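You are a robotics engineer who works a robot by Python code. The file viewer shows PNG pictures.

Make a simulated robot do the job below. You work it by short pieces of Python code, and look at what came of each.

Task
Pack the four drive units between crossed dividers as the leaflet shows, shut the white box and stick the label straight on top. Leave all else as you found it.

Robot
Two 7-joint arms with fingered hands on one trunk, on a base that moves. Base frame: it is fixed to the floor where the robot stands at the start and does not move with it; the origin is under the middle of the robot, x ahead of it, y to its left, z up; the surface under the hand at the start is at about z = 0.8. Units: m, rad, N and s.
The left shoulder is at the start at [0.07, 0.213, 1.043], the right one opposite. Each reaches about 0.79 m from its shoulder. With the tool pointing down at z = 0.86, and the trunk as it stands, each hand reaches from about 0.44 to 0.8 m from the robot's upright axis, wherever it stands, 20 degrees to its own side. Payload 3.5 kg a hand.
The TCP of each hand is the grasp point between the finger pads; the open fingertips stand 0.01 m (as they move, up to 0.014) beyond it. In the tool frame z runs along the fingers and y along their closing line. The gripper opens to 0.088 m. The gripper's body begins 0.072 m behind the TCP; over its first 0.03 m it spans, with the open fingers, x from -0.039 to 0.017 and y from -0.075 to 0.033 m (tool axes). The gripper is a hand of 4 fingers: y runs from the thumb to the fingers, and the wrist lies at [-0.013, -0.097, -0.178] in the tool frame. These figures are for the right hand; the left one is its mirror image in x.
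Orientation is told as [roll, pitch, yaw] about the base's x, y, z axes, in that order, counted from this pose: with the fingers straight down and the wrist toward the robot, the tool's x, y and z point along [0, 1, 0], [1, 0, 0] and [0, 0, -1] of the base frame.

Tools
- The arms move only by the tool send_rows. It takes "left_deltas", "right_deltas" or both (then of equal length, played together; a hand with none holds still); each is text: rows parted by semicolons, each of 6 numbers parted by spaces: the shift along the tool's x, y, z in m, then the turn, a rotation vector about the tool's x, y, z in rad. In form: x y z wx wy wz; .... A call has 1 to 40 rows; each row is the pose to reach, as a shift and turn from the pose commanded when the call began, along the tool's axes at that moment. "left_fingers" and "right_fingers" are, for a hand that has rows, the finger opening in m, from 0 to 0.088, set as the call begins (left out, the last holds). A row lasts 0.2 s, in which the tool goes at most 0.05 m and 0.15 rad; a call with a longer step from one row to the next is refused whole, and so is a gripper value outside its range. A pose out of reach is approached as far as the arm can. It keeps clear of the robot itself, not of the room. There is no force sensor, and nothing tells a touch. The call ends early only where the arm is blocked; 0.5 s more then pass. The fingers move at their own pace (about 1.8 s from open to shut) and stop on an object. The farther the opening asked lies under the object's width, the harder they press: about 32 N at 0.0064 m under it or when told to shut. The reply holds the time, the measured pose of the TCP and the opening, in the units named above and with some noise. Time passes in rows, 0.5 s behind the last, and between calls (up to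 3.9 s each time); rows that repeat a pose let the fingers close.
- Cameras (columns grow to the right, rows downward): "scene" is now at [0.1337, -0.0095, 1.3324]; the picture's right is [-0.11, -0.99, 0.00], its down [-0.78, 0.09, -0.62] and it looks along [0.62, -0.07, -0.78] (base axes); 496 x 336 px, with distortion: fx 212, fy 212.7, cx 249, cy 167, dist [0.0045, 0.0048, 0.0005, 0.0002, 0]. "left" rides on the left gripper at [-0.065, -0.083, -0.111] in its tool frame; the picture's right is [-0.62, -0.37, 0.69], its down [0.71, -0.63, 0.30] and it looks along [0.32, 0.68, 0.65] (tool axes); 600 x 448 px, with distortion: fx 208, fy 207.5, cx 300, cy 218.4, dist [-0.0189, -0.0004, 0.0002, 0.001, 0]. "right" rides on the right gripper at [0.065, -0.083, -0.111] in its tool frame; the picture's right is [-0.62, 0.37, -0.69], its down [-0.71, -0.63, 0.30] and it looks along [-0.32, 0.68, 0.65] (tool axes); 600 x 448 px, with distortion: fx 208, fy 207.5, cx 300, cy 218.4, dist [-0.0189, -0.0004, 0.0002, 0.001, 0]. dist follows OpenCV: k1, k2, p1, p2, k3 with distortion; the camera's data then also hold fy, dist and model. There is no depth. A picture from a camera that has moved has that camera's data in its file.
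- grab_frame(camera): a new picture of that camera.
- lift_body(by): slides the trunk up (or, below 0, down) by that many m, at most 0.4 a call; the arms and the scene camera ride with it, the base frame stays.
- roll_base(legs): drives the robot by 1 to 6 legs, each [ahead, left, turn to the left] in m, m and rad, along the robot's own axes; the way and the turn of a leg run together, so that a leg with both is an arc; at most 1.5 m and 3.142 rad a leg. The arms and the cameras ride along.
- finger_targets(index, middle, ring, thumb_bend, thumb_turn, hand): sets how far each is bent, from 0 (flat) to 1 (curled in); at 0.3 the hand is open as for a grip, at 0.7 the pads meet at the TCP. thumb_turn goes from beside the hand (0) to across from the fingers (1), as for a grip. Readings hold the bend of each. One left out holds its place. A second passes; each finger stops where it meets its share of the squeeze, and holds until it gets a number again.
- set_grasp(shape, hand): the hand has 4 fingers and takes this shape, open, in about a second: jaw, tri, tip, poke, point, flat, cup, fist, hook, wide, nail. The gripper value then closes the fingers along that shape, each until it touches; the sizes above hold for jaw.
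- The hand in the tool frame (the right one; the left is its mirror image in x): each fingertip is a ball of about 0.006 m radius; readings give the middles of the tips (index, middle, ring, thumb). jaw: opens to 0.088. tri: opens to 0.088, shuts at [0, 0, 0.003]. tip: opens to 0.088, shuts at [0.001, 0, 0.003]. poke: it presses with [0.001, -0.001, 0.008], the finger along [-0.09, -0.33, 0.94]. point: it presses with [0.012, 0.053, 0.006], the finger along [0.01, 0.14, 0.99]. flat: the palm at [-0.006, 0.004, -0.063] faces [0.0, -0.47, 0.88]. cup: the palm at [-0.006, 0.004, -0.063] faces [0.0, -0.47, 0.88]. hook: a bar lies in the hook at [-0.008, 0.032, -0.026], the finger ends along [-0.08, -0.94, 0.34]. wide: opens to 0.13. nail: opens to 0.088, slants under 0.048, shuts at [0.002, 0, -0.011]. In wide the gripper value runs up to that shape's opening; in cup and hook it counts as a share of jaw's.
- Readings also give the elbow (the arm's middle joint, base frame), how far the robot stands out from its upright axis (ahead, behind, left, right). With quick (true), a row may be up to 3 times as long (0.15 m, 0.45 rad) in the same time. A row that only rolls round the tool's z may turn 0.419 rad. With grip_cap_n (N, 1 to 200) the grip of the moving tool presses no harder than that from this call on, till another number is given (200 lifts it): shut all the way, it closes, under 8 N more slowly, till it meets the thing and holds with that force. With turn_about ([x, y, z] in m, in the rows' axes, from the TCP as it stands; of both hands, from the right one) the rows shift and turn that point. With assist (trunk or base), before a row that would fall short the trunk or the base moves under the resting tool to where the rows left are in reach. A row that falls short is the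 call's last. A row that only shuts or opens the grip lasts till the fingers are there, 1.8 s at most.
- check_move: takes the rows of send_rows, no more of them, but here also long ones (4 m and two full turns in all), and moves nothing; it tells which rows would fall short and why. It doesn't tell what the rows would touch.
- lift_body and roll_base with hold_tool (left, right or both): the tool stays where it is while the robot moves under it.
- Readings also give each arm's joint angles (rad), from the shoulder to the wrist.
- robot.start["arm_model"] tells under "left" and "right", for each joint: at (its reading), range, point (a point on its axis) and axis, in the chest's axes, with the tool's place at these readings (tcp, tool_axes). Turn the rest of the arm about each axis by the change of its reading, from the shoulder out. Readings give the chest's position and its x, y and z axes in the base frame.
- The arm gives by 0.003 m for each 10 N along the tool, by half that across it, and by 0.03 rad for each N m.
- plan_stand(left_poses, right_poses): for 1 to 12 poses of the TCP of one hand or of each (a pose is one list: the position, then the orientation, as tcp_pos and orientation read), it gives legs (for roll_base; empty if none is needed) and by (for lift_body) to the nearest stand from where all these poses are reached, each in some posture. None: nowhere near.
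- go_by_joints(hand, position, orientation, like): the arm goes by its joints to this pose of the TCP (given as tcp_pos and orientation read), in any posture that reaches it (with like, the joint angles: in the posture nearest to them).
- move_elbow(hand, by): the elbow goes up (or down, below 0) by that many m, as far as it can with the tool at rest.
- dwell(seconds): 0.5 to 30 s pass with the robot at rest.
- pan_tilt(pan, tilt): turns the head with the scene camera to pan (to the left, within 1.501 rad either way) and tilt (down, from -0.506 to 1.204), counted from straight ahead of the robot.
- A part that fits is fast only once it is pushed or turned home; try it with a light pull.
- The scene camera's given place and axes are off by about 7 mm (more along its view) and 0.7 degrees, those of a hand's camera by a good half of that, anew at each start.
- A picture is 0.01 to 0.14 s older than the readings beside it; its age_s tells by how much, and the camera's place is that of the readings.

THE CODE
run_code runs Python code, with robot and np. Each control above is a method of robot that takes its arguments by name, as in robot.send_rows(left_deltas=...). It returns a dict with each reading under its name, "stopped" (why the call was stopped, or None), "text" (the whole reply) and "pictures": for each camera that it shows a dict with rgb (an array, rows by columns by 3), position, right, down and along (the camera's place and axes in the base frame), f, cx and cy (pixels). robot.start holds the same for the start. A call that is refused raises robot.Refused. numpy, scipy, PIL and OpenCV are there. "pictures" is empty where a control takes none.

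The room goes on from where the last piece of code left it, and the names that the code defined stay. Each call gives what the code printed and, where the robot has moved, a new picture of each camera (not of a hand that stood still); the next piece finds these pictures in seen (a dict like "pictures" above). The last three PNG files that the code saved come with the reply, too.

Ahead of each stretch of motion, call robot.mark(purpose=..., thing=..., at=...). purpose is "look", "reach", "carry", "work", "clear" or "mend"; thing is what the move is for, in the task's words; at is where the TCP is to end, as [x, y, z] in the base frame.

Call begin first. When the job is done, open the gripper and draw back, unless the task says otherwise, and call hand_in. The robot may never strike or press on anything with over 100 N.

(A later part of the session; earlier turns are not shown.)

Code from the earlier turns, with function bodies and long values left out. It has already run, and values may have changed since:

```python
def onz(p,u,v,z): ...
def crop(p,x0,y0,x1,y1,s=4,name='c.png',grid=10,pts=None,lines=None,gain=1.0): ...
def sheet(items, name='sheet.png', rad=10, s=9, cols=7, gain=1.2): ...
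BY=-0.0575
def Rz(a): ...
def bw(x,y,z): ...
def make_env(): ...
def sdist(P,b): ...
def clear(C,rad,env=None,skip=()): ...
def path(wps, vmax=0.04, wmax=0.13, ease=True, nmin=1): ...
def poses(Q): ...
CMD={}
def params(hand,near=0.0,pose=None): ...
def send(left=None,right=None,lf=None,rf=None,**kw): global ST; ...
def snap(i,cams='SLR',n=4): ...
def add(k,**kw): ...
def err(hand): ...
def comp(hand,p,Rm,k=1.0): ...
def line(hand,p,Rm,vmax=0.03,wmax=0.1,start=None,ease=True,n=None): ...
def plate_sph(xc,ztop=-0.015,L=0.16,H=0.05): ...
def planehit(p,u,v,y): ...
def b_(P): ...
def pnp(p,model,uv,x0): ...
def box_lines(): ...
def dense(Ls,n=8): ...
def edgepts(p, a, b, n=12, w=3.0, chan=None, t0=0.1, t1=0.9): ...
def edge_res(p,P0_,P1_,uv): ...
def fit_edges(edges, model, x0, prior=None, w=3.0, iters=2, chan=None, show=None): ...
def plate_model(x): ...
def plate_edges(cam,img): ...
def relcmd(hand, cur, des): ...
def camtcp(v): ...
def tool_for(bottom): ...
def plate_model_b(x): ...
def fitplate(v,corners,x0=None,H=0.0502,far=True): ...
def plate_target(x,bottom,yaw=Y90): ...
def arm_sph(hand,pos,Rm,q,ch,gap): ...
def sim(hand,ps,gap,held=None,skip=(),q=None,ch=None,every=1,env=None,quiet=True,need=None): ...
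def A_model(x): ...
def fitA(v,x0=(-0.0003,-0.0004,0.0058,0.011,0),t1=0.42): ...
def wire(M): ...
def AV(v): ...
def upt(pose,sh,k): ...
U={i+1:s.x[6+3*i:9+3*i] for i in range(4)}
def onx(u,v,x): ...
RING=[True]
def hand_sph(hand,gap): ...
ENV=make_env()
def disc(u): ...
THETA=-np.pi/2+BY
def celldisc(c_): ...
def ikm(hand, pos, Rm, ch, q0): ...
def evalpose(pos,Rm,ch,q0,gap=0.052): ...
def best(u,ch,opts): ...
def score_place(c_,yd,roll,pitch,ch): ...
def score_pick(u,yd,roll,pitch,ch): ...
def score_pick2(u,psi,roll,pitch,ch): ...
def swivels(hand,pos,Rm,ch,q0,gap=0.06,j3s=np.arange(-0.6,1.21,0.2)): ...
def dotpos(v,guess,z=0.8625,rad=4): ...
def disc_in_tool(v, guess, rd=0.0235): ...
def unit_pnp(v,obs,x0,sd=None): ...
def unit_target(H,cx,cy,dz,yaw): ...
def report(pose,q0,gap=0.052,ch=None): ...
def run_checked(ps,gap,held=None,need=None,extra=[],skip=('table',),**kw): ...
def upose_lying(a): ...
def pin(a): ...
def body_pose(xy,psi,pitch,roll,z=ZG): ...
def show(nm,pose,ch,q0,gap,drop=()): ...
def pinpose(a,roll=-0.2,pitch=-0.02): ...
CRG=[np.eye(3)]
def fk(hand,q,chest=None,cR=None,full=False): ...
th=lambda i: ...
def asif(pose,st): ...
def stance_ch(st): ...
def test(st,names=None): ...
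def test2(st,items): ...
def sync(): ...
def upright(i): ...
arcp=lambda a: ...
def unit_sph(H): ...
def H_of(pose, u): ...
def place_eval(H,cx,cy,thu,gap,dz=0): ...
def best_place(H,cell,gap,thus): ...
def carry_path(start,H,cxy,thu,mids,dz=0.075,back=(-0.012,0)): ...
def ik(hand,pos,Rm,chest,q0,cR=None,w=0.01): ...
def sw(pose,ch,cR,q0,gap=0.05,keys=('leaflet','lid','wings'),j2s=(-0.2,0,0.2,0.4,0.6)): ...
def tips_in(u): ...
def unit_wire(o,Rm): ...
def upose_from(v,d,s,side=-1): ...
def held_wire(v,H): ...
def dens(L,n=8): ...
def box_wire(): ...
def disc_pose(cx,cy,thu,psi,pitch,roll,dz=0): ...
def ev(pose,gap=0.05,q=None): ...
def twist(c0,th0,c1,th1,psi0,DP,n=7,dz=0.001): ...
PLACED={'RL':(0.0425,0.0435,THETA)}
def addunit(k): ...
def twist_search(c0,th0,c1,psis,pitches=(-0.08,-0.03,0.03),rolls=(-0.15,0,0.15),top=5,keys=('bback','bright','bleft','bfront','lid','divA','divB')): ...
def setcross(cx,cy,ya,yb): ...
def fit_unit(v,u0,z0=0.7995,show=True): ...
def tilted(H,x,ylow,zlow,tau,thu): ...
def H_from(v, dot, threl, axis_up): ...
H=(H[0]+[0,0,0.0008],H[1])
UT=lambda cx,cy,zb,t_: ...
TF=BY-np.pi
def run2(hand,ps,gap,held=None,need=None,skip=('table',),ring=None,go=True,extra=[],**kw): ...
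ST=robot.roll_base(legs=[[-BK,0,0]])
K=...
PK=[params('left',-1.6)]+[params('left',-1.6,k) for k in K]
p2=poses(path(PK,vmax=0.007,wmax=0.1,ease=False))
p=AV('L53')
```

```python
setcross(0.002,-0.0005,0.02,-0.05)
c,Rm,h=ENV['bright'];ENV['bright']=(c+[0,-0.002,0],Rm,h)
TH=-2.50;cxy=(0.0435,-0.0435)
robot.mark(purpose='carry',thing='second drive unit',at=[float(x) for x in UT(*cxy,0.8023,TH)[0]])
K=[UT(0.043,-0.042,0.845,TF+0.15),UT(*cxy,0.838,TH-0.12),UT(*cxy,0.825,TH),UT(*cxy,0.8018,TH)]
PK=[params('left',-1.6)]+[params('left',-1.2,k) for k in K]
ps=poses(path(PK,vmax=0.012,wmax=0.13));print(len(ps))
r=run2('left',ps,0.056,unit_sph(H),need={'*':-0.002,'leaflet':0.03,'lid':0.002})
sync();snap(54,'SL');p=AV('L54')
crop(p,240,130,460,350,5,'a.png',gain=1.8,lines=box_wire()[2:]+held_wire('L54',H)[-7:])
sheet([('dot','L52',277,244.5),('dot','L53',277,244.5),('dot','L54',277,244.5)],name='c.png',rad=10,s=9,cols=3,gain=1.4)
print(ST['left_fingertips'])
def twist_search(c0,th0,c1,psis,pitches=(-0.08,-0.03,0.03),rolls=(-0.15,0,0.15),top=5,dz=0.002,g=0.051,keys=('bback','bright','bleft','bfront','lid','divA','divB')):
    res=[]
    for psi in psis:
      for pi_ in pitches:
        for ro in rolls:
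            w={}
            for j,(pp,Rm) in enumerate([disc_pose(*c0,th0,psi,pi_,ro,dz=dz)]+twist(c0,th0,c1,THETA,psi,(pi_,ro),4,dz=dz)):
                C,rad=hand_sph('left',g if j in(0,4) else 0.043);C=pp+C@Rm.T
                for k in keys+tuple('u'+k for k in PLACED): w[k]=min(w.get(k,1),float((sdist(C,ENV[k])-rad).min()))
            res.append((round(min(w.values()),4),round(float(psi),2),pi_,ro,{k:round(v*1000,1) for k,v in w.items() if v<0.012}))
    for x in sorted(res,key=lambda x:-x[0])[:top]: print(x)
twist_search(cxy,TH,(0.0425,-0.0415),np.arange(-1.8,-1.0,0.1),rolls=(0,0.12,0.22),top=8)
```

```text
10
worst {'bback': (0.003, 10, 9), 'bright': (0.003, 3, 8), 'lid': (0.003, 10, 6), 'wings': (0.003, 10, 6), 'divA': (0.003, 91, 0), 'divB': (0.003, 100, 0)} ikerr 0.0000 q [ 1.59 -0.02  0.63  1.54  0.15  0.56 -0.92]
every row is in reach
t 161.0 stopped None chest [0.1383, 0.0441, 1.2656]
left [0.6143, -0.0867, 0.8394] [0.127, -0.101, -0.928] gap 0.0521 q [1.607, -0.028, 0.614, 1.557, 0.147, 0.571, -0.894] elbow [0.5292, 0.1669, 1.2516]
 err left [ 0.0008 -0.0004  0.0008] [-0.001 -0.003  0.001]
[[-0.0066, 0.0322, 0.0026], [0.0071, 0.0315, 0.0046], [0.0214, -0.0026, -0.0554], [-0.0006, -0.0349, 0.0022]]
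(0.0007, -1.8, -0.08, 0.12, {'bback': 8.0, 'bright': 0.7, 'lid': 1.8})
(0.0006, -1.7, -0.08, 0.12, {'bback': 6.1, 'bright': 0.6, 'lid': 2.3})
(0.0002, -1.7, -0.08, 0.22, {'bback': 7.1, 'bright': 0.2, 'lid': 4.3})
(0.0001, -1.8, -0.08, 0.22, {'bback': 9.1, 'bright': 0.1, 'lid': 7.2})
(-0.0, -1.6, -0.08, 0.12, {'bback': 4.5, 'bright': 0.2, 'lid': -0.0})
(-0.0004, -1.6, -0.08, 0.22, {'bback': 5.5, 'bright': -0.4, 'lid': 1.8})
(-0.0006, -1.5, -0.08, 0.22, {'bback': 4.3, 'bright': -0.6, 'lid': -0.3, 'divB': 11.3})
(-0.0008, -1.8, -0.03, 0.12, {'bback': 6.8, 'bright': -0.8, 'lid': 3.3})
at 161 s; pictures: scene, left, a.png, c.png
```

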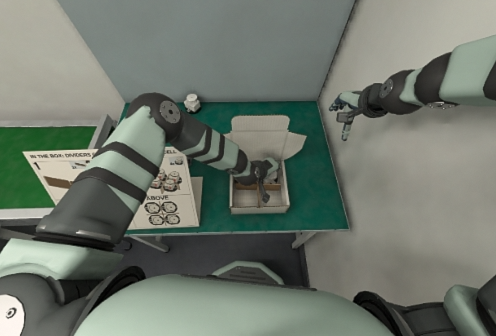

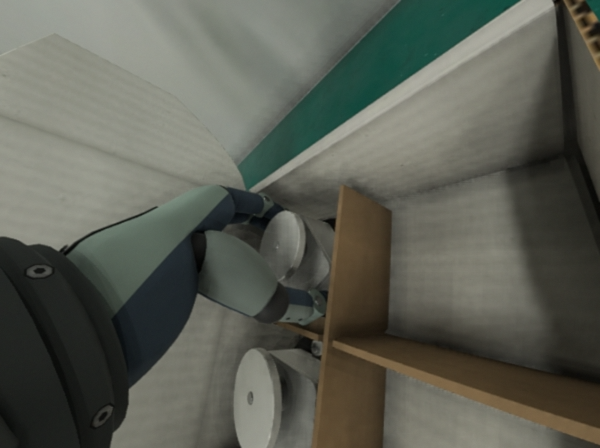

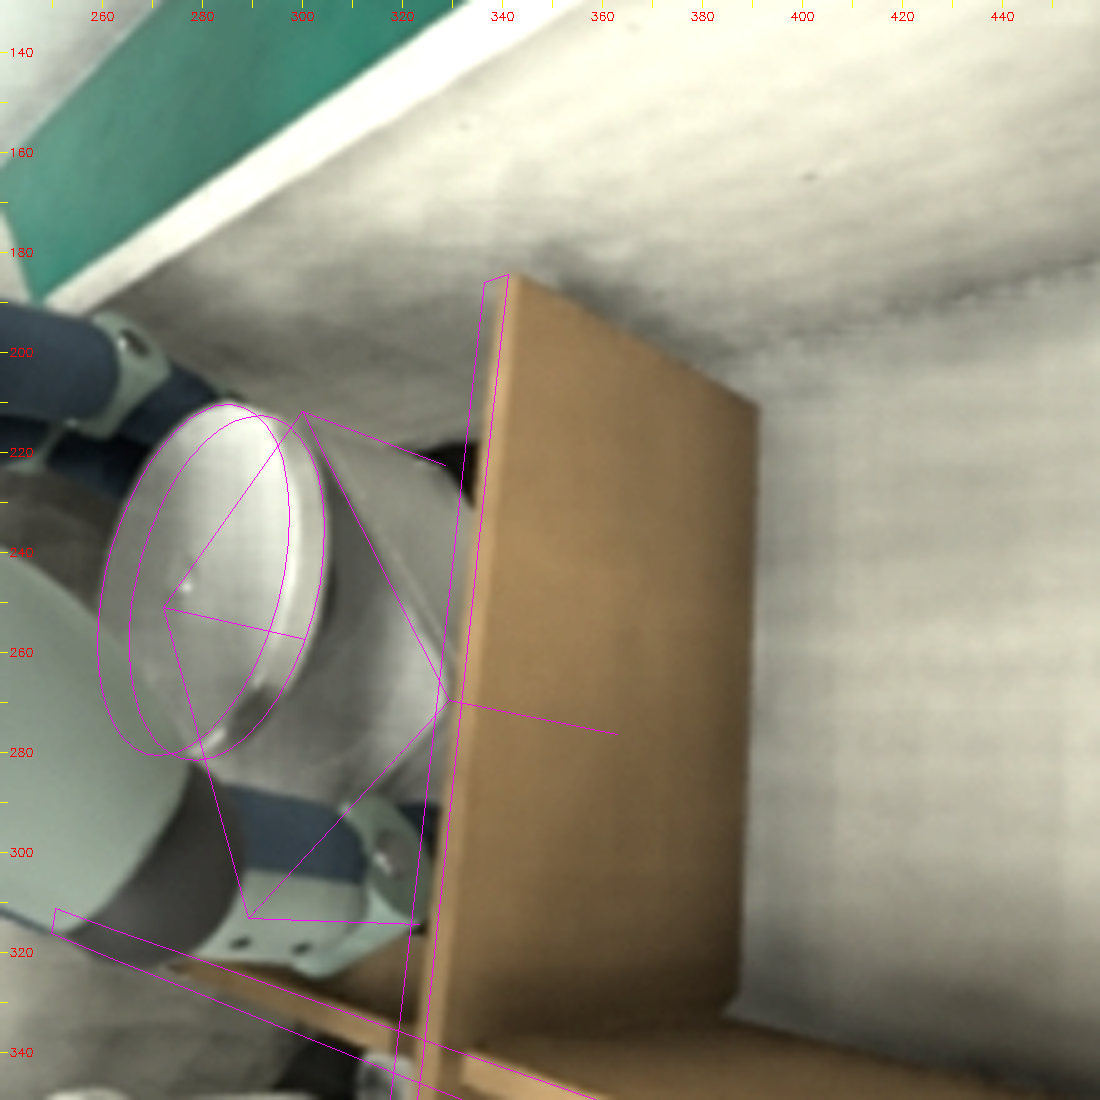

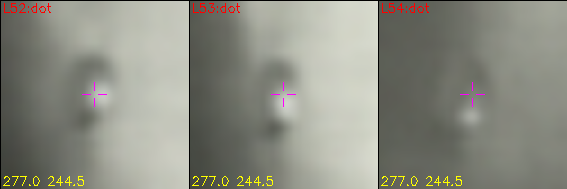

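```python
setcross(0.001,-0.0005,0.02,-0.05)
DP=(-0.08,0.18);PS0=-1.65;c1_=(0.0415,-0.0415)
robot.mark(purpose='work',thing='second drive unit: turn it as the leaflet shows',at=[float(x) for x in disc_pose(*c1_,THETA,-0.8,*DP,dz=0.002)[0]])
P0=params('left',-1.0);P1=params('left',-1.0,disc_pose(*cxy,TH,-1.05,*DP,dz=-0.004));P2=params('left',-1.6,disc_pose(*cxy,TH,PS0,*DP,dz=0.002))
Pm=P0+[0,0,0.011,0,0,0]
r=run2('left',[CMD['left']]+poses(path([P0,Pm,P1],vmax=0.009,ease=False)),0.060,need={'*':-0.002,'leaflet':0.03},lf=0.060,grip_cap_n=9)
ps=poses(path([P1,P1*0.7+P2*0.3+[0,0,0.003,0,0,0],P2],vmax=0.009,wmax=0.15,ease=False))
r=run2('left',ps,0.051,need={'*':-0.002,'leaflet':0.03},lf=0.051)
sync();snap(55,'SL');p=AV('L55')
crop(p,240,130,460,350,5,'a.png',gain=1.8,lines=box_wire()[2:]+unit_wire(bw(*cxy,0.0053),Rz(TH))[-7:])
print(tips_in(np.r_[bw(*cxy,0)[:2],TH])-[0,0,0.0028])
```

```text
worst {'bright': (-0.002, 1, 3), 'bback': (0.003, 8, 0), 'lid': (0.003, 10, 1), 'wings': (0.003, 10, 1), 'divA': (0.005, 23, 0), 'divB': (0.008, 23, 0)} ikerr 0.0000 q [ 1.68 -0.04  0.62  1.61  0.16  0.53 -0.97]
every row is in reach
t 162.9 stopped None chest [0.1381, 0.0441, 1.2656]
left [0.6067, -0.0904, 0.8631] [0.182, -0.08, -1.05] gap 0.0599 q [1.696, -0.051, 0.606, 1.623, 0.152, 0.534, -0.955] elbow [0.5247, 0.1587, 1.2776]
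 err left [0.0008 0.0009 0.0018] [ 0.001 -0.002  0.   ]
worst {'bright': (-0.001, 1, 1), 'divA': (0.013, 21, 2), 'divB': (0.017, 21, 0), 'lid': (0.018, 14, 0), 'wings': (0.018, 14, 0), 'bback': (0.019, 8, 0)} ikerr 0.0000 q [ 1.7  -0.01  0.43  1.46 -0.27  0.02 -1.48]
every row is in reach
t 164.3 stopped None chest [0.1372, 0.045, 1.2672]
left [0.6065, -0.0906, 0.8654] [0.176, -0.081, -1.651] gap 0.0522 q [1.702, -0.01, 0.431, 1.464, -0.276, 0.014, -1.484] elbow [0.528, 0.1769, 1.282]
 err left [ 0.0009  0.0004 -0.0019] [-0.001  0.004 -0.001]
[[ 0.0339  0.0205  0.0604]
 [ 0.0227  0.0282  0.064 ]
 [-0.008   0.0011  0.1112]
 [-0.0137 -0.0236  0.0577]]
at 164 s; pictures: scene, left, a.png
```

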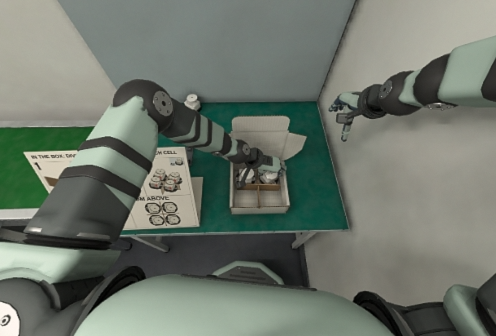

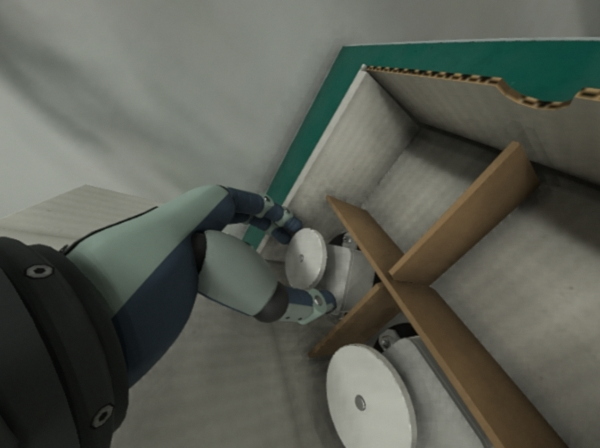

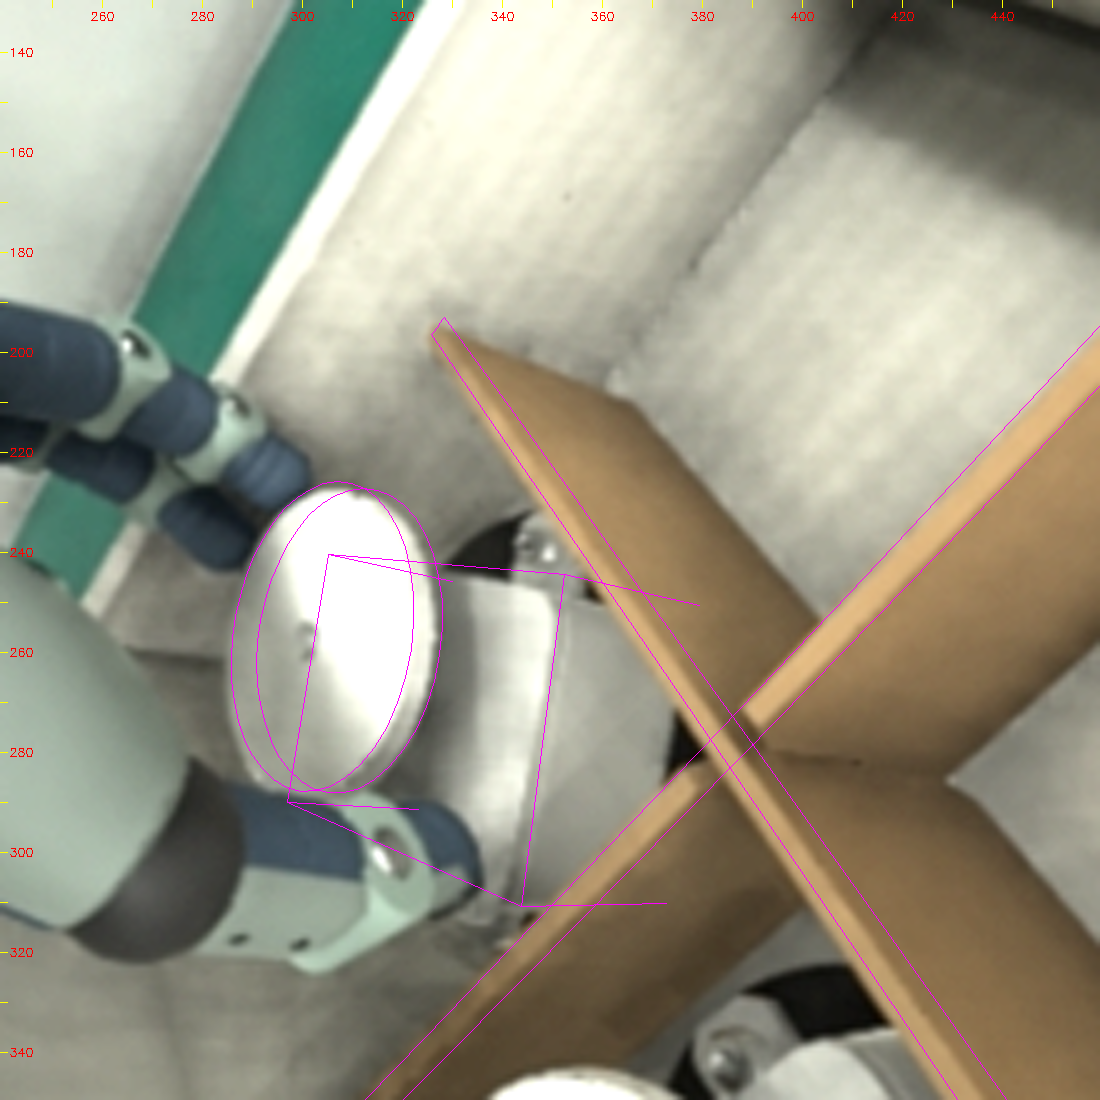

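```python
ps=[CMD['left']]*2+twist(cxy,TH,c1_,THETA,PS0,DP,n=8,dz=0.0025)
r=run2('left',ps,0.044,need={'*':-0.002,'leaflet':0.03},lf=0.040,grip_cap_n=9);print(ST['left_fingertips'])
sync();snap(56,'SL');p=AV('L56')
crop(p,240,130,460,350,5,'a.png',gain=1.8,lines=box_wire()[2:]+unit_wire(bw(*c1_,0.0053),Rz(THETA))[-7:])
```

```text
worst {'bright': (0.001, 1, 4), 'lid': (0.004, 10, 9), 'wings': (0.004, 10, 9), 'bback': (0.008, 8, 9), 'divA': (0.016, 21, 0), 'divB': (0.016, 21, 9)} ikerr 0.0000 q [ 1.61 -0.06  0.8   1.58  0.52  0.66 -0.68]
every row is in reach
t 167.4 stopped None chest [0.137, 0.0447, 1.2671]
left [0.6106, -0.0931, 0.8681] [0.181, -0.08, -0.776] gap 0.0407 q [1.651, -0.094, 0.747, 1.592, 0.506, 0.653, -0.614] elbow [0.5214, 0.143, 1.2673]
 err left [ 0.0002 -0.0005  0.0003] [ 0.001 -0.001  0.002]
[[-0.0073, 0.0272, 0.0028], [0.0079, 0.0263, 0.0031], [0.021, -0.0065, -0.0497], [-0.0008, -0.0268, 0.0016]]
at 167 s; pictures: scene, left, a.png
```

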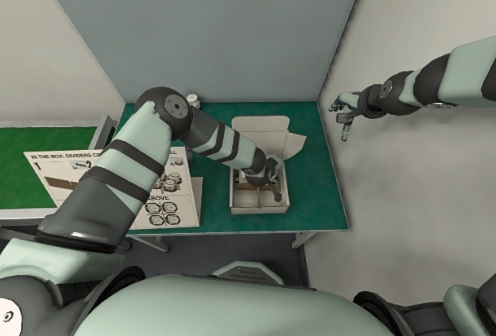

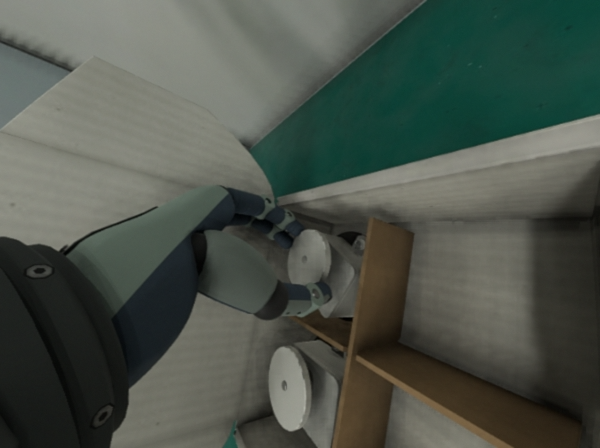

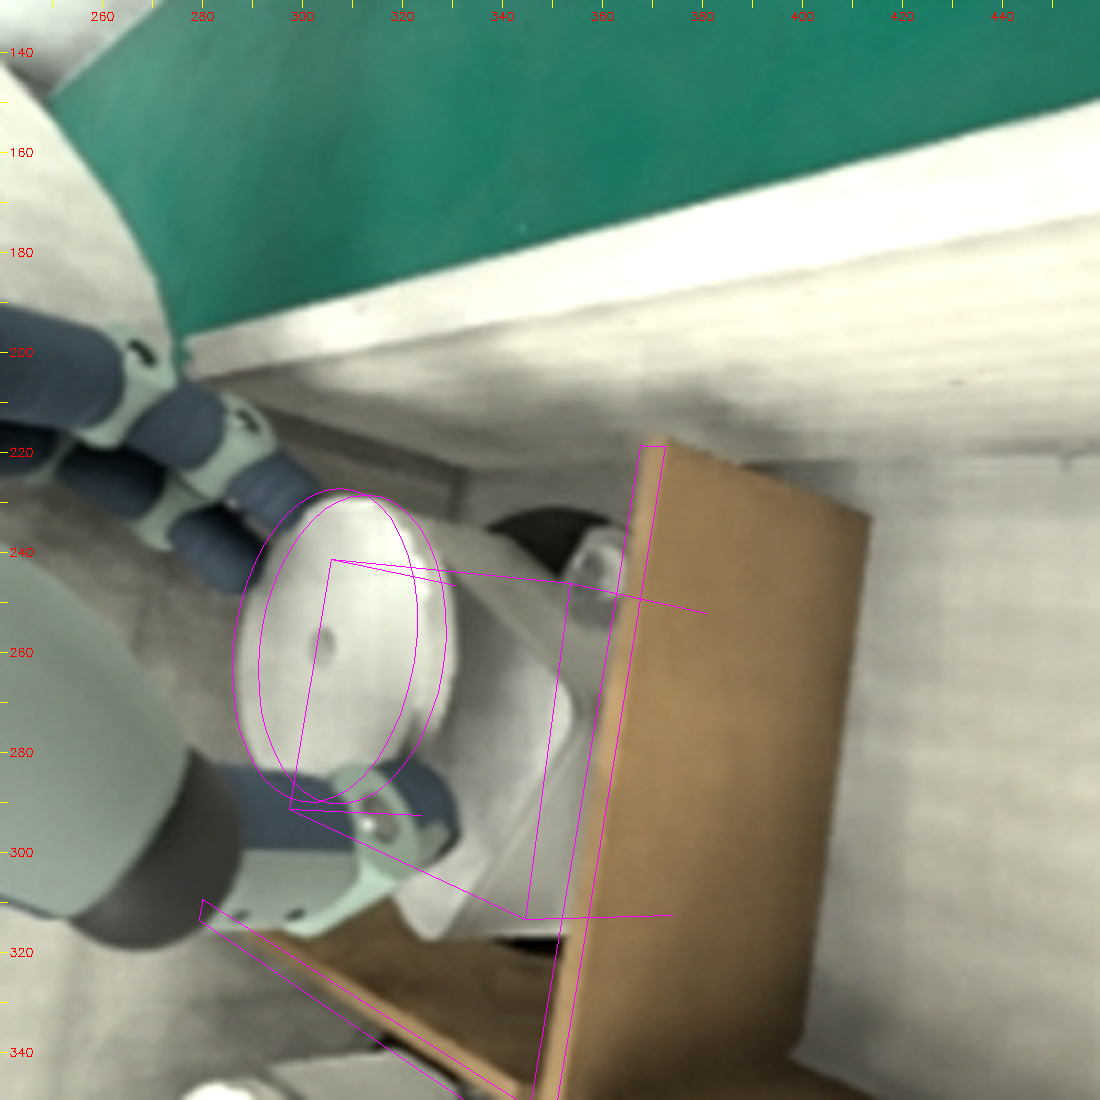

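```python
p=AV('L56')
d=b_(onz(p,304,258.8,0.8648));s=b_(onz(p,359,244,0.8223));c1=b_(onz(p,355.5,271,0.8448));c2=b_(onz(p,325,318,0.8448));print(d,s,c1,c2)
print(np.arctan2(*(s-d)[1::-1]),np.arctan2(*(c1-c2)[1::-1]),np.linalg.norm(c1-c2))
t_=np.arctan2(*(c1-c2)[1::-1])+BY
cc=d[:2]-0.0084*np.array([np.cos(t_-BY),np.sin(t_-BY)]);print(cc,t_)
crop(p,270,200,400,340,7,'a.png',gain=1.8,lines=unit_wire(bw(*cc,0.0053),Rz(t_))[:])
crop(AV('S56'),220,150,300,222,12,'b.png',gain=1.2)
```

```text
[ 0.04   -0.0492  0.0678] [ 0.0283 -0.0676  0.0253] [ 0.0092 -0.0476  0.0478] [ 0.0309 -0.0106  0.0478]
-2.135075100501361 -2.1022035235798175 0.04281649211884143
[ 0.0442 -0.0419] -2.1597035235798177
at 167 s; pictures: a.png, b.png
```

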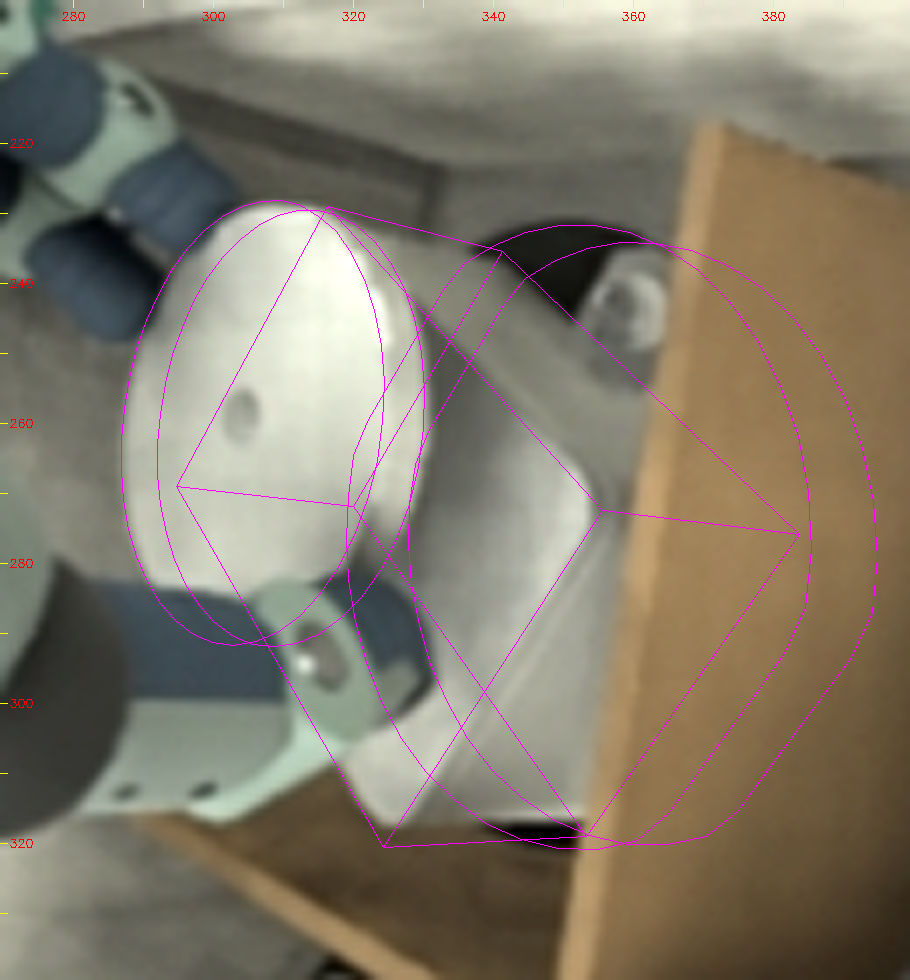

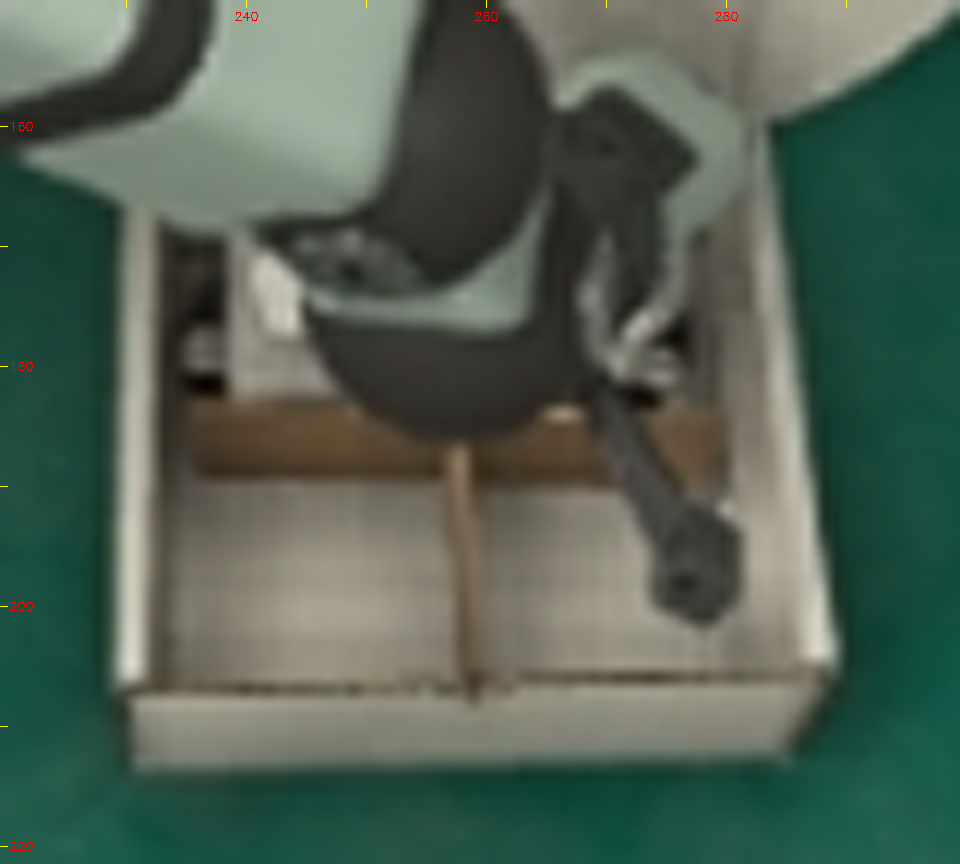

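```python
robot.mark(purpose='mend',thing='second drive unit: turn it as the leaflet shows',at=[float(x) for x in disc_pose(*c1_,THETA,-0.8,*DP,dz=0.002)[0]])
TH2=-2.17;cxy2=(0.0444,-0.042);PS1=-1.36;DP=(-0.06,0.18)
ps=[CMD['left']]+line('left',*disc_pose(*cxy2,TH2,PS1,*DP,dz=0.0008),0.02,0.15,ease=False)
r=run2('left',ps,0.05,need={'*':-0.003,'leaflet':0.03},lf=0.050,grip_cap_n=13)
r=send(left=[CMD['left']],lf=0.039);print(ST['left_fingertips'])
snap(57,'L',2)
ps=twist(cxy2,TH2,c1_,THETA,PS1,DP,n=6,dz=0.002)
r=run2('left',ps,0.044,need={'*':-0.002,'leaflet':0.03});print(ST['left_fingertips'])
sync();snap(58,'SL');p=AV('L58')
crop(AV('L57'),260,180,420,340,5,'b.png',gain=1.8,lines=unit_wire(bw(*cxy2,0.0053),Rz(TH2))[-7:])
crop(p,260,180,420,340,5,'a.png',gain=1.8,lines=box_wire()[2:]+unit_wire(bw(*c1_,0.0053),Rz(THETA))[-7:])
```

```text
worst {'bright': (-0.002, 1, 4), 'lid': (0.003, 10, 0), 'wings': (0.003, 10, 0), 'bback': (0.007, 8, 0), 'divA': (0.014, 21, 4), 'divB': (0.014, 21, 0)} ikerr 0.0000 q [ 1.7  -0.02  0.53  1.54 -0.07  0.26 -1.27]
every row is in reach
t 169.8 stopped None chest [0.138, 0.0448, 1.2656]
left [0.6094, -0.0924, 0.8671] [0.183, -0.056, -1.364] gap 0.0486 q [1.733, -0.042, 0.49, 1.564, -0.096, 0.271, -1.236] elbow [0.527, 0.1644, 1.2863]
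 err left [ 0.0007 -0.0008  0.001 ] [ 0.005 -0.002 -0.004]
t 171.0 stopped None chest [0.1377, 0.0447, 1.2656]
left [0.6092, -0.0928, 0.8675] [0.18, -0.058, -1.363] gap 0.0389 q [1.731, -0.04, 0.492, 1.564, -0.096, 0.272, -1.234] elbow [0.527, 0.1644, 1.2863]
 err left [ 0.0005 -0.0012  0.0014] [ 0.002  0.    -0.003]
[[-0.0072, 0.0263, 0.0024], [0.0074, 0.0262, 0.0033], [0.0209, -0.006, -0.0512], [0.0, -0.0259, 0.0034]]
worst {'bright': (0.0, 1, 0), 'lid': (0.004, 10, 5), 'wings': (0.004, 10, 5), 'bback': (0.008, 8, 5), 'divB': (0.017, 21, 5), 'divA': (0.018, 21, 0)} ikerr 0.0000 q [ 1.65 -0.07  0.76  1.58  0.48  0.61 -0.69]
every row is in reach
t 172.7 stopped None chest [0.1379, 0.0445, 1.266]
left [0.6098, -0.0923, 0.8676] [0.176, -0.063, -0.815] gap 0.0405 q [1.672, -0.094, 0.726, 1.597, 0.466, 0.611, -0.648] elbow [0.5179, 0.1422, 1.2745]
 err left [-0.0006  0.0003  0.0003] [-0.005  0.001  0.003]
[[-0.0072, 0.0263, 0.0024], [0.007, 0.0266, 0.0027], [0.0214, -0.0048, -0.0528], [0.0001, -0.0271, 0.0032]]
at 173 s; pictures: scene, b.png, a.png
```

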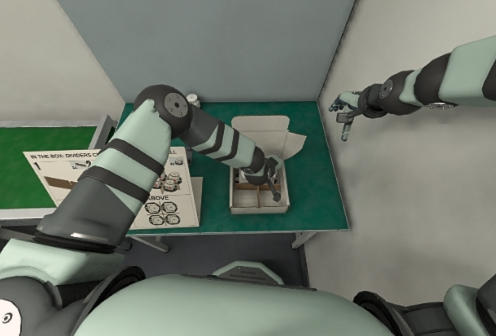

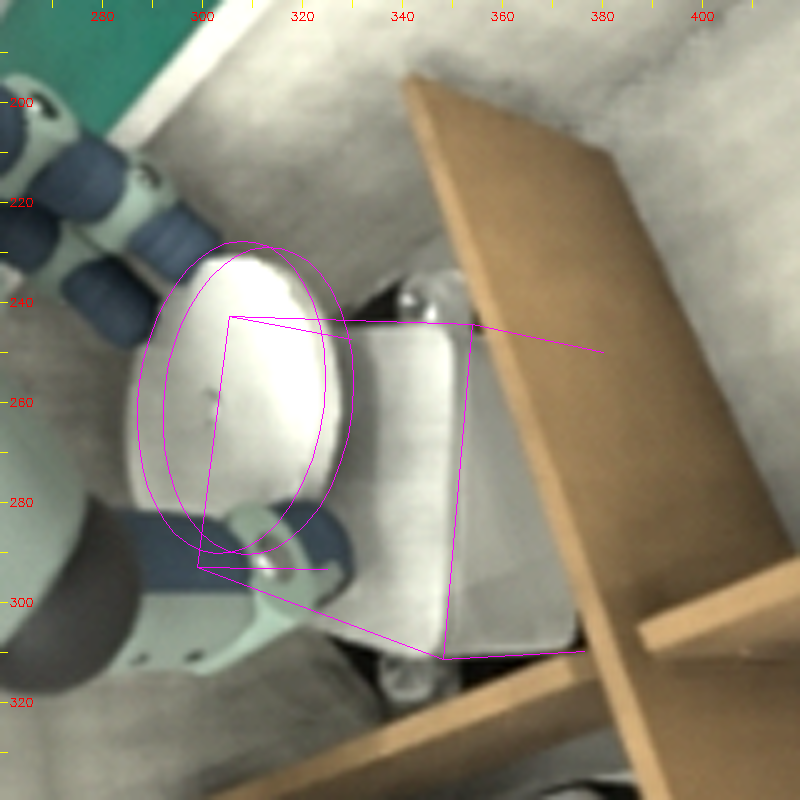

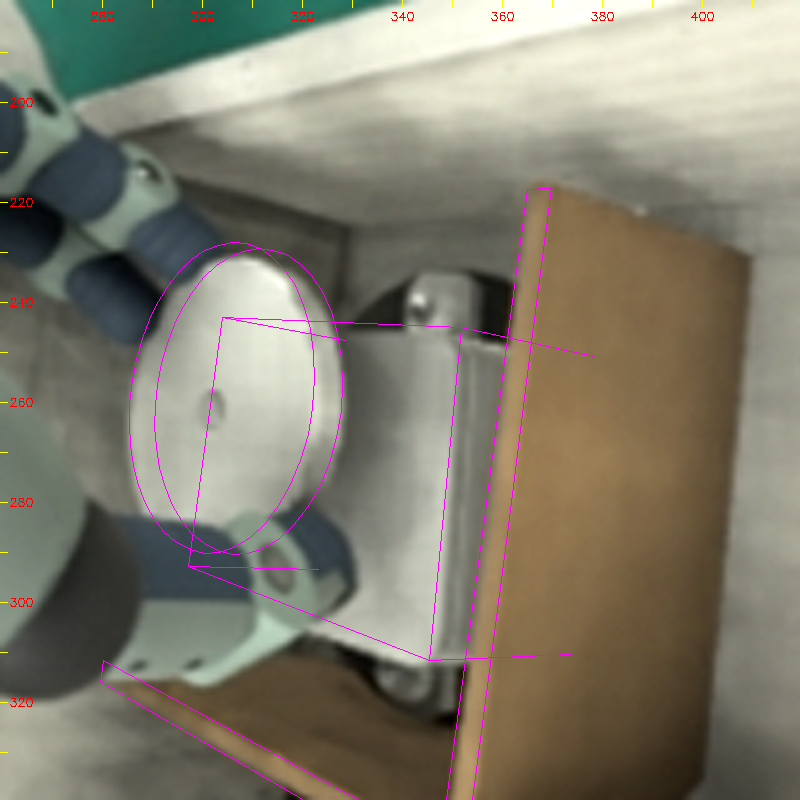

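```python
PLACED['RR']=(0.0415,-0.041,THETA);addunit('RR')
crop(AV('L36'),280,90,600,260,3,'a.png',gain=1.5,lines=unit_wire(*upright(2)))
crop(AV('L43'),280,0,600,170,3,'b.png',gain=1.5,lines=unit_wire(*upright(2)))
def edge_scan(v,cols,v0,v1):
    p=AV(v);g=p['rgb'].astype(float);g=g[...,0]+g[...,2];out=[]
    for u in cols:
        a,b2=int(v0(u)),int(v1(u));col=g[a:b2,u-2:u+3].mean(1);d=-np.gradient(col);j=d.argmax();out.append(onz(p,u,a+j,0.7995))
    return np.array(out)
print(edge_scan('L36',[305,330,360,490,540,590],lambda u:117+(u-296)*0.36-12,lambda u:117+(u-296)*0.36+12).round(4))
print(edge_scan('L43',[310,350,390,530,580],lambda u:97-(u-302)*0.205-12,lambda u:97-(u-302)*0.205+12).round(4))
```

```text
[[1.0724 0.4982 0.7995]
 [1.0672 0.4124 0.7995]
 [1.0625 0.3388 0.7995]
 [1.0529 0.1771 0.7995]
 [1.0517 0.1445 0.7995]
 [1.0503 0.1187 0.7995]]
[[1.0757 0.51   0.7995]
 [1.0666 0.3885 0.7995]
 [1.0627 0.315  0.7995]
 [1.0551 0.1886 0.7995]
 [1.0532 0.164  0.7995]]
at 173 s; pictures: a.png, b.png
```

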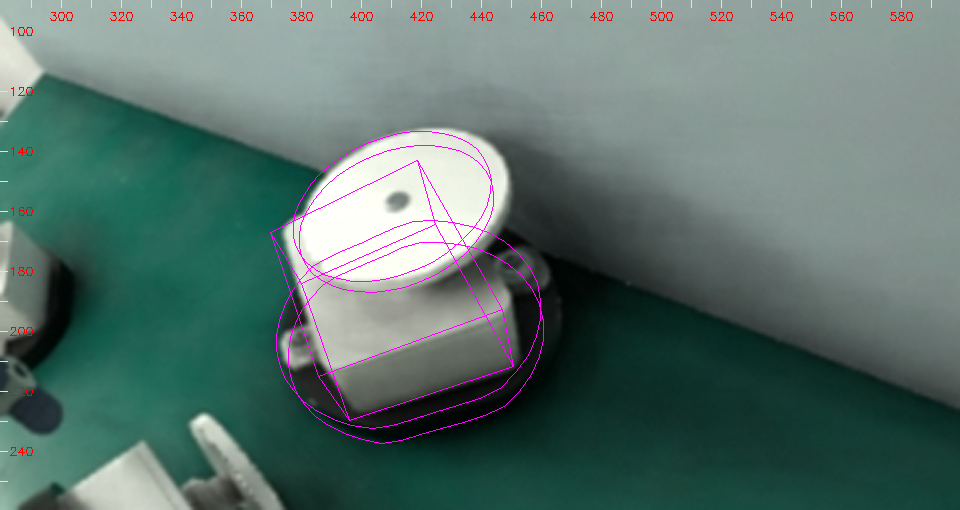

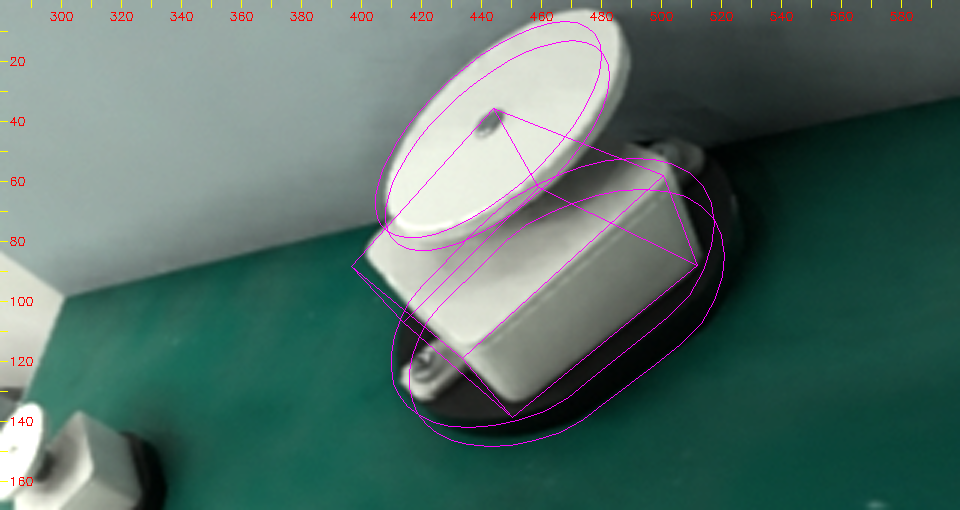

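```python
c,Rm,h=ENV['back'];ENV['back']=(c+[-0.003,0,0],Rm,h)
U[2]=np.array([1.0148,0.2178,-0.60])
BOXK=('bfront','bback','bleft','bright','lid','divA','divB','uRR','uRL')
stA=(0.262,0.075,-0.30);chA=np.array([stA[0]+0.007,stA[1]-0.002,1.267]);cRA=Rz(stA[2])
for pi_,ro in((-0.08,-0.3),(0,-0.3),(-0.05,-0.2),(0.03,-0.2),(-0.05,-0.1)):
    g=body_pose(U[2],U[2][2]+np.pi/2,pi_,ro,0.8335);Hh=H_of(g,U[2]);print(pi_,ro,end=' ');bb=best_place(Hh,'FR',0.061,BY-np.pi/2+np.array([-0.6,-0.7,-0.8,-0.9]))
    C,rad=hand_sph('left',0.07);print('  back',(sdist(g[0]+C@g[1].T,ENV['back'])-rad).min().round(4))
    sw(g,chA,cRA,np.array([1.4,0.3,1.0,0.7,0.9,0.4,0.2]),j2s=(0.1,0.3))
```

```text
-0.08 -0.3 0.0009 at -0.047 -0.046 th -2.53 {'bfront': 9.5, 'bright': 5.8, 'divA': 0.6, 'divB': -0.1, 'uRR': 14.1} {'bfront': 1.3, 'bright': 7.9, 'divA': 5.3, 'divB': 6.4}
  back 0.0099
   [ 1.23  0.06  0.18  0.3   0.67 -0.22  0.81] 0.0053 [0.657 0.188 1.143] {'leaflet': (0.039, 21), 'wings': (0.068, 19), 'lid': (0.095, 20)}
   [ 1.11  0.3   1.73  0.39  0.57  0.75 -0.48] 0.0000 [0.665 0.236 1.143] {'leaflet': (0.042, 23), 'wings': (0.095, 18), 'lid': (0.136, 19)}
0 -0.3 0.0003 at -0.048 -0.046 th -2.53 {'bfront': 8.5, 'bright': 5.1, 'divA': 1.6, 'divB': -0.6, 'uRR': 13.8} {'bfront': 0.3, 'bright': 7.9, 'divA': 5.3, 'divB': 7.4}
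  back 0.0097
   [ 1.25  0.08  0.16  0.31  0.6  -0.29  0.83] 0.0018 [0.661 0.195 1.149] {'leaflet': (0.046, 23), 'wings': (0.079, 19), 'lid': (0.104, 20)}
   [ 1.11  0.3   1.84  0.33  0.57  0.7  -0.57] 0.0000 [0.667 0.237 1.147] {'leaflet': (0.044, 23), 'wings': (0.102, 18), 'lid': (0.139, 19)}
-0.05 -0.2 0.0013 at -0.047 -0.045 th -2.53 {'bfront': 9.2, 'bright': 5.8, 'divA': 1.0, 'divB': 0.8} {'bfront': 1.3, 'bright': 8.9, 'divA': 4.3, 'divB': 6.5}
  back 0.0094
   [ 1.12  0.09 -0.82  0.04 -0.06 -0.78  1.79] 0.0027 [0.654 0.227 1.124] {'leaflet': (0.021, 21), 'wings': (0.083, 19), 'lid': (0.126, 19)}
   [ 0.99  0.26  2.28  0.38  0.18  0.98 -1.21] 0.0076 [0.656 0.235 1.125] {'leaflet': (0.023, 21), 'wings': (0.088, 18), 'lid': (0.133, 19)}
0.03 -0.2 0.0005 at -0.047 -0.042 th -2.53 {'bfront': 9.5, 'bright': 7.1, 'divA': -0.4, 'divB': -0.5, 'uRR': 14.3} {'bfront': 1.3, 'bright': 11.9, 'divA': 1.3, 'divB': 6.6}
  back 0.0089
   [ 1.16  0.09 -0.67  0.11 -0.03 -0.74  1.65] 0.0038 [0.658 0.222 1.132] {'leaflet': (0.029, 21), 'wings': (0.087, 19), 'lid': (0.126, 20)}
   [ 1.    0.26  2.41  0.35  0.18  0.95 -1.3 ] 0.0098 [0.658 0.235 1.13 ] {'leaflet': (0.028, 21), 'wings': (0.094, 19), 'lid': (0.136, 19)}
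-0.05 -0.1 0.0023 at -0.046 -0.047 th -2.53 {'bfront': 8.9, 'bright': 2.1, 'divA': 4.0, 'divB': 1.5} {'bfront': 2.3, 'bright': 6.9, 'divA': 6.3, 'divB': 5.4}
  back 0.0085
   [ 1.17  0.05 -0.77  0.14 -0.02 -0.8   1.67] 0.0343 [0.657 0.212 1.133] {'leaflet': (0.031, 21), 'wings': (0.078, 19), 'lid': (0.114, 19)}
   [ 1.02  0.21  2.35  0.29  0.09  1.01 -1.39] 0.0356 [0.657 0.218 1.132] {'leaflet': (0.03, 21), 'wings': (0.081, 19), 'lid': (0.12, 19)}
at 173 s; pictures: none, as the robot has not moved
```

```python
g=body_pose(U[2],U[2][2]+np.pi/2,-0.05,-0.22,0.8335);Hh=H_of(g,U[2]);bb=best_place(Hh,'FR',0.061,BY-np.pi/2+np.array([-0.9,-1.0,-1.1]))
qr=np.array(ST['right_joint angles'])
for st,z in(((0.262,0.075,-0.30),1.21),((0.262,0.10,-0.42),1.267),((0.262,0.10,-0.42),1.23),((0.262,0.12,-0.52),1.267)):
    chA=np.array([st[0]+0.007,st[1]-0.003,z]);cRA=Rz(st[2]);print(st,z)
    sw(g,chA,cRA,np.array([1.4,0.3,1.0,0.7,0.9,0.4,0.2]),j2s=(0.2,0.4,0.55))
    old=CRG[0];CRG[0]=cRA;t_,T_=fk('right',qr,chA);RING[0]=True;C,rad=arm_sph('right',t_,T_,qr,chA,0.088);RING[0]=False;CRG[0]=old
    print('   right',t_.round(3),clear(C,rad,{k:ENV[k] for k in('wall','wings','lid')}))
```

```text
0.0019 at -0.046 -0.047 th -2.63 {'bfront': 13.4, 'bright': 1.7, 'divA': 0.9, 'divB': 1.8} {'bfront': 2.2, 'bright': 6.8, 'divA': 6.3, 'divB': 5.3}
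(0.262, 0.075, -0.3) 1.21
   [ 1.33  0.2   1.27  0.27  0.94  0.4  -0.1 ] 0.0000 [0.677 0.202 1.131] {'leaflet': (0.028, 23), 'wings': (0.077, 19), 'lid': (0.109, 20)}
   [ 1.14  0.4   2.02  0.59  0.73  1.   -0.62] 0.0000 [0.674 0.265 1.106] {'leaflet': (0.006, 23), 'wings': (0.107, 18), 'lid': (0.159, 18)}
   [ 1.02  0.44  2.24  0.73  0.57  1.14 -0.86] 0.0074 [0.663 0.283 1.082] {'leaflet': (-0.017, 23), 'wings': (0.111, 18), 'lid': (0.168, 17)}
   right [ 0.702 -0.271  1.067] {'wall': (0.059, 47), 'wings': (0.071, 21), 'lid': (0.086, 45)}
(0.262, 0.1, -0.42) 1.267
   [ 1.27  0.18  0.45  0.35  0.82 -0.12  0.59] 0.0031 [0.683 0.191 1.156] {'leaflet': (0.058, 23), 'wings': (0.086, 19), 'lid': (0.104, 20)}
   [ 1.13  0.4   1.73  0.42  0.75  0.76 -0.36] 0.0000 [0.689 0.24  1.152] {'leaflet': (0.056, 23), 'wings': (0.111, 18), 'lid': (0.145, 19)}
   [ 0.93  0.49  2.2   0.66  0.47  1.06 -0.81] 0.0046 [0.674 0.279 1.12 ] {'leaflet': (0.025, 23), 'wings': (0.118, 18), 'lid': (0.169, 18)}
   right [ 0.658 -0.296  1.124] {'wall': (0.033, 33), 'wings': (0.125, 21), 'lid': (0.15, 45)}
(0.262, 0.1, -0.42) 1.23
   [ 1.5   0.2   0.24  0.73  0.75 -0.14  0.82] 0.0000 [0.702 0.194 1.183] {'leaflet': (0.075, 24), 'wings': (0.108, 18), 'lid': (0.118, 20)}
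   [1.33 0.4  1.22 0.54 0.99 0.46 0.11] 0.0000 [0.703 0.235 1.154] {'leaflet': (0.053, 24), 'wings': (0.114, 18), 'lid': (0.146, 19)}
   [ 0.97  0.55  2.23  0.77  0.66  1.13 -0.68] 0.0002 [0.681 0.293 1.097] {'leaflet': (0.006, 23), 'wings': (0.125, 18), 'lid': (0.178, 17)}
   right [ 0.658 -0.296  1.087] {'wall': (0.033, 33), 'wings': (0.104, 21), 'lid': (0.122, 45)}
(0.262, 0.12, -0.52) 1.267
   [ 1.44  0.2  -0.01  0.76  0.59 -0.22  1.1 ] 0.0000 [0.708 0.179 1.201] {'leaflet': (0.099, 24), 'wings': (0.114, 18), 'lid': (0.115, 20)}
   [1.31 0.4  0.87 0.54 0.92 0.23 0.4 ] 0.0000 [0.711 0.218 1.177] {'leaflet': (0.082, 24), 'wings': (0.119, 18), 'lid': (0.139, 20)}
   [ 1.13  0.55  1.66  0.59  0.87  0.76 -0.14] 0.0000 [0.709 0.26  1.157] {'leaflet': (0.067, 24), 'wings': (0.13, 18), 'lid': (0.166, 19)}
   right [ 0.617 -0.313  1.124] {'wall': (0.012, 15), 'wings': (0.149, 21), 'lid': (0.169, 45)}
at 173 s; pictures: none, as the robot has not moved
```

```python
G2=body_pose(U[2],U[2][2]+np.pi/2,-0.05,-0.22,0.8335)
robot.mark(purpose='reach',thing='third drive unit',at=[float(x) for x in G2[0]])
P0=params('left',-0.8)
W=[P0,P0+[-0.003,0.002,0.02,0,0,0],[0.592,-0.06,0.97,-0.55,0.0,0.1],[0.59,0.0,1.10,-0.1,0.08,0.0],[0.625,0.055,1.16,0.2,0.1,-0.05]]
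ps=[CMD['left']]+poses(path(W,vmax=0.047,wmax=0.14))
r=run2('left',ps,0.05,need={'*':-0.001,'leaflet':0.03},skip=('table','uRR'),lf=0.050,grip_cap_n=16)
assert ST['stopped'] is None
sync();snap(59,'S')
def leg(to):
    x,y,h=ST['robot x, y, heading'];w=to[2]-h;d=(Rz(-h)@[to[0]-x,to[1]-y,0])[:2]
    M=np.eye(2) if abs(w)<1e-4 else np.array([[np.sin(w),np.cos(w)-1],[1-np.cos(w),np.sin(w)]])/w
    return [float(v) for v in np.r_[np.linalg.solve(M,d),w]]
print(leg((0.262,0.12,-0.49)))
crop(AV('S59'),220,150,300,222,12,'b.png',gain=1.1)
```

```text
worst {'lid': (0.004, 10, 0), 'wings': (0.004, 10, 0), 'bright': (0.005, 1, 0), 'bback': (0.007, 8, 0), 'divB': (0.015, 21, 0), 'divA': (0.023, 21, 0)} ikerr 0.0000 q [ 2.42  0.28  1.04  1.95  1.21 -0.14  0.38]
every row is in reach
t 176.2 stopped None chest [0.1371, 0.0447, 1.2665]
left [0.6278, 0.0529, 1.1617] [-0.052, 0.104, 0.205] gap 0.0502 q [2.438, 0.271, 1.023, 1.941, 1.196, -0.157, 0.384] elbow [0.4471, 0.2601, 1.4783]
 err left [ 0.0028 -0.0021  0.0017] [-0.003  0.004  0.005]
[0.0987809135933539, 0.11379124534239611, -0.307]
at 176 s; pictures: scene, left, b.png
```

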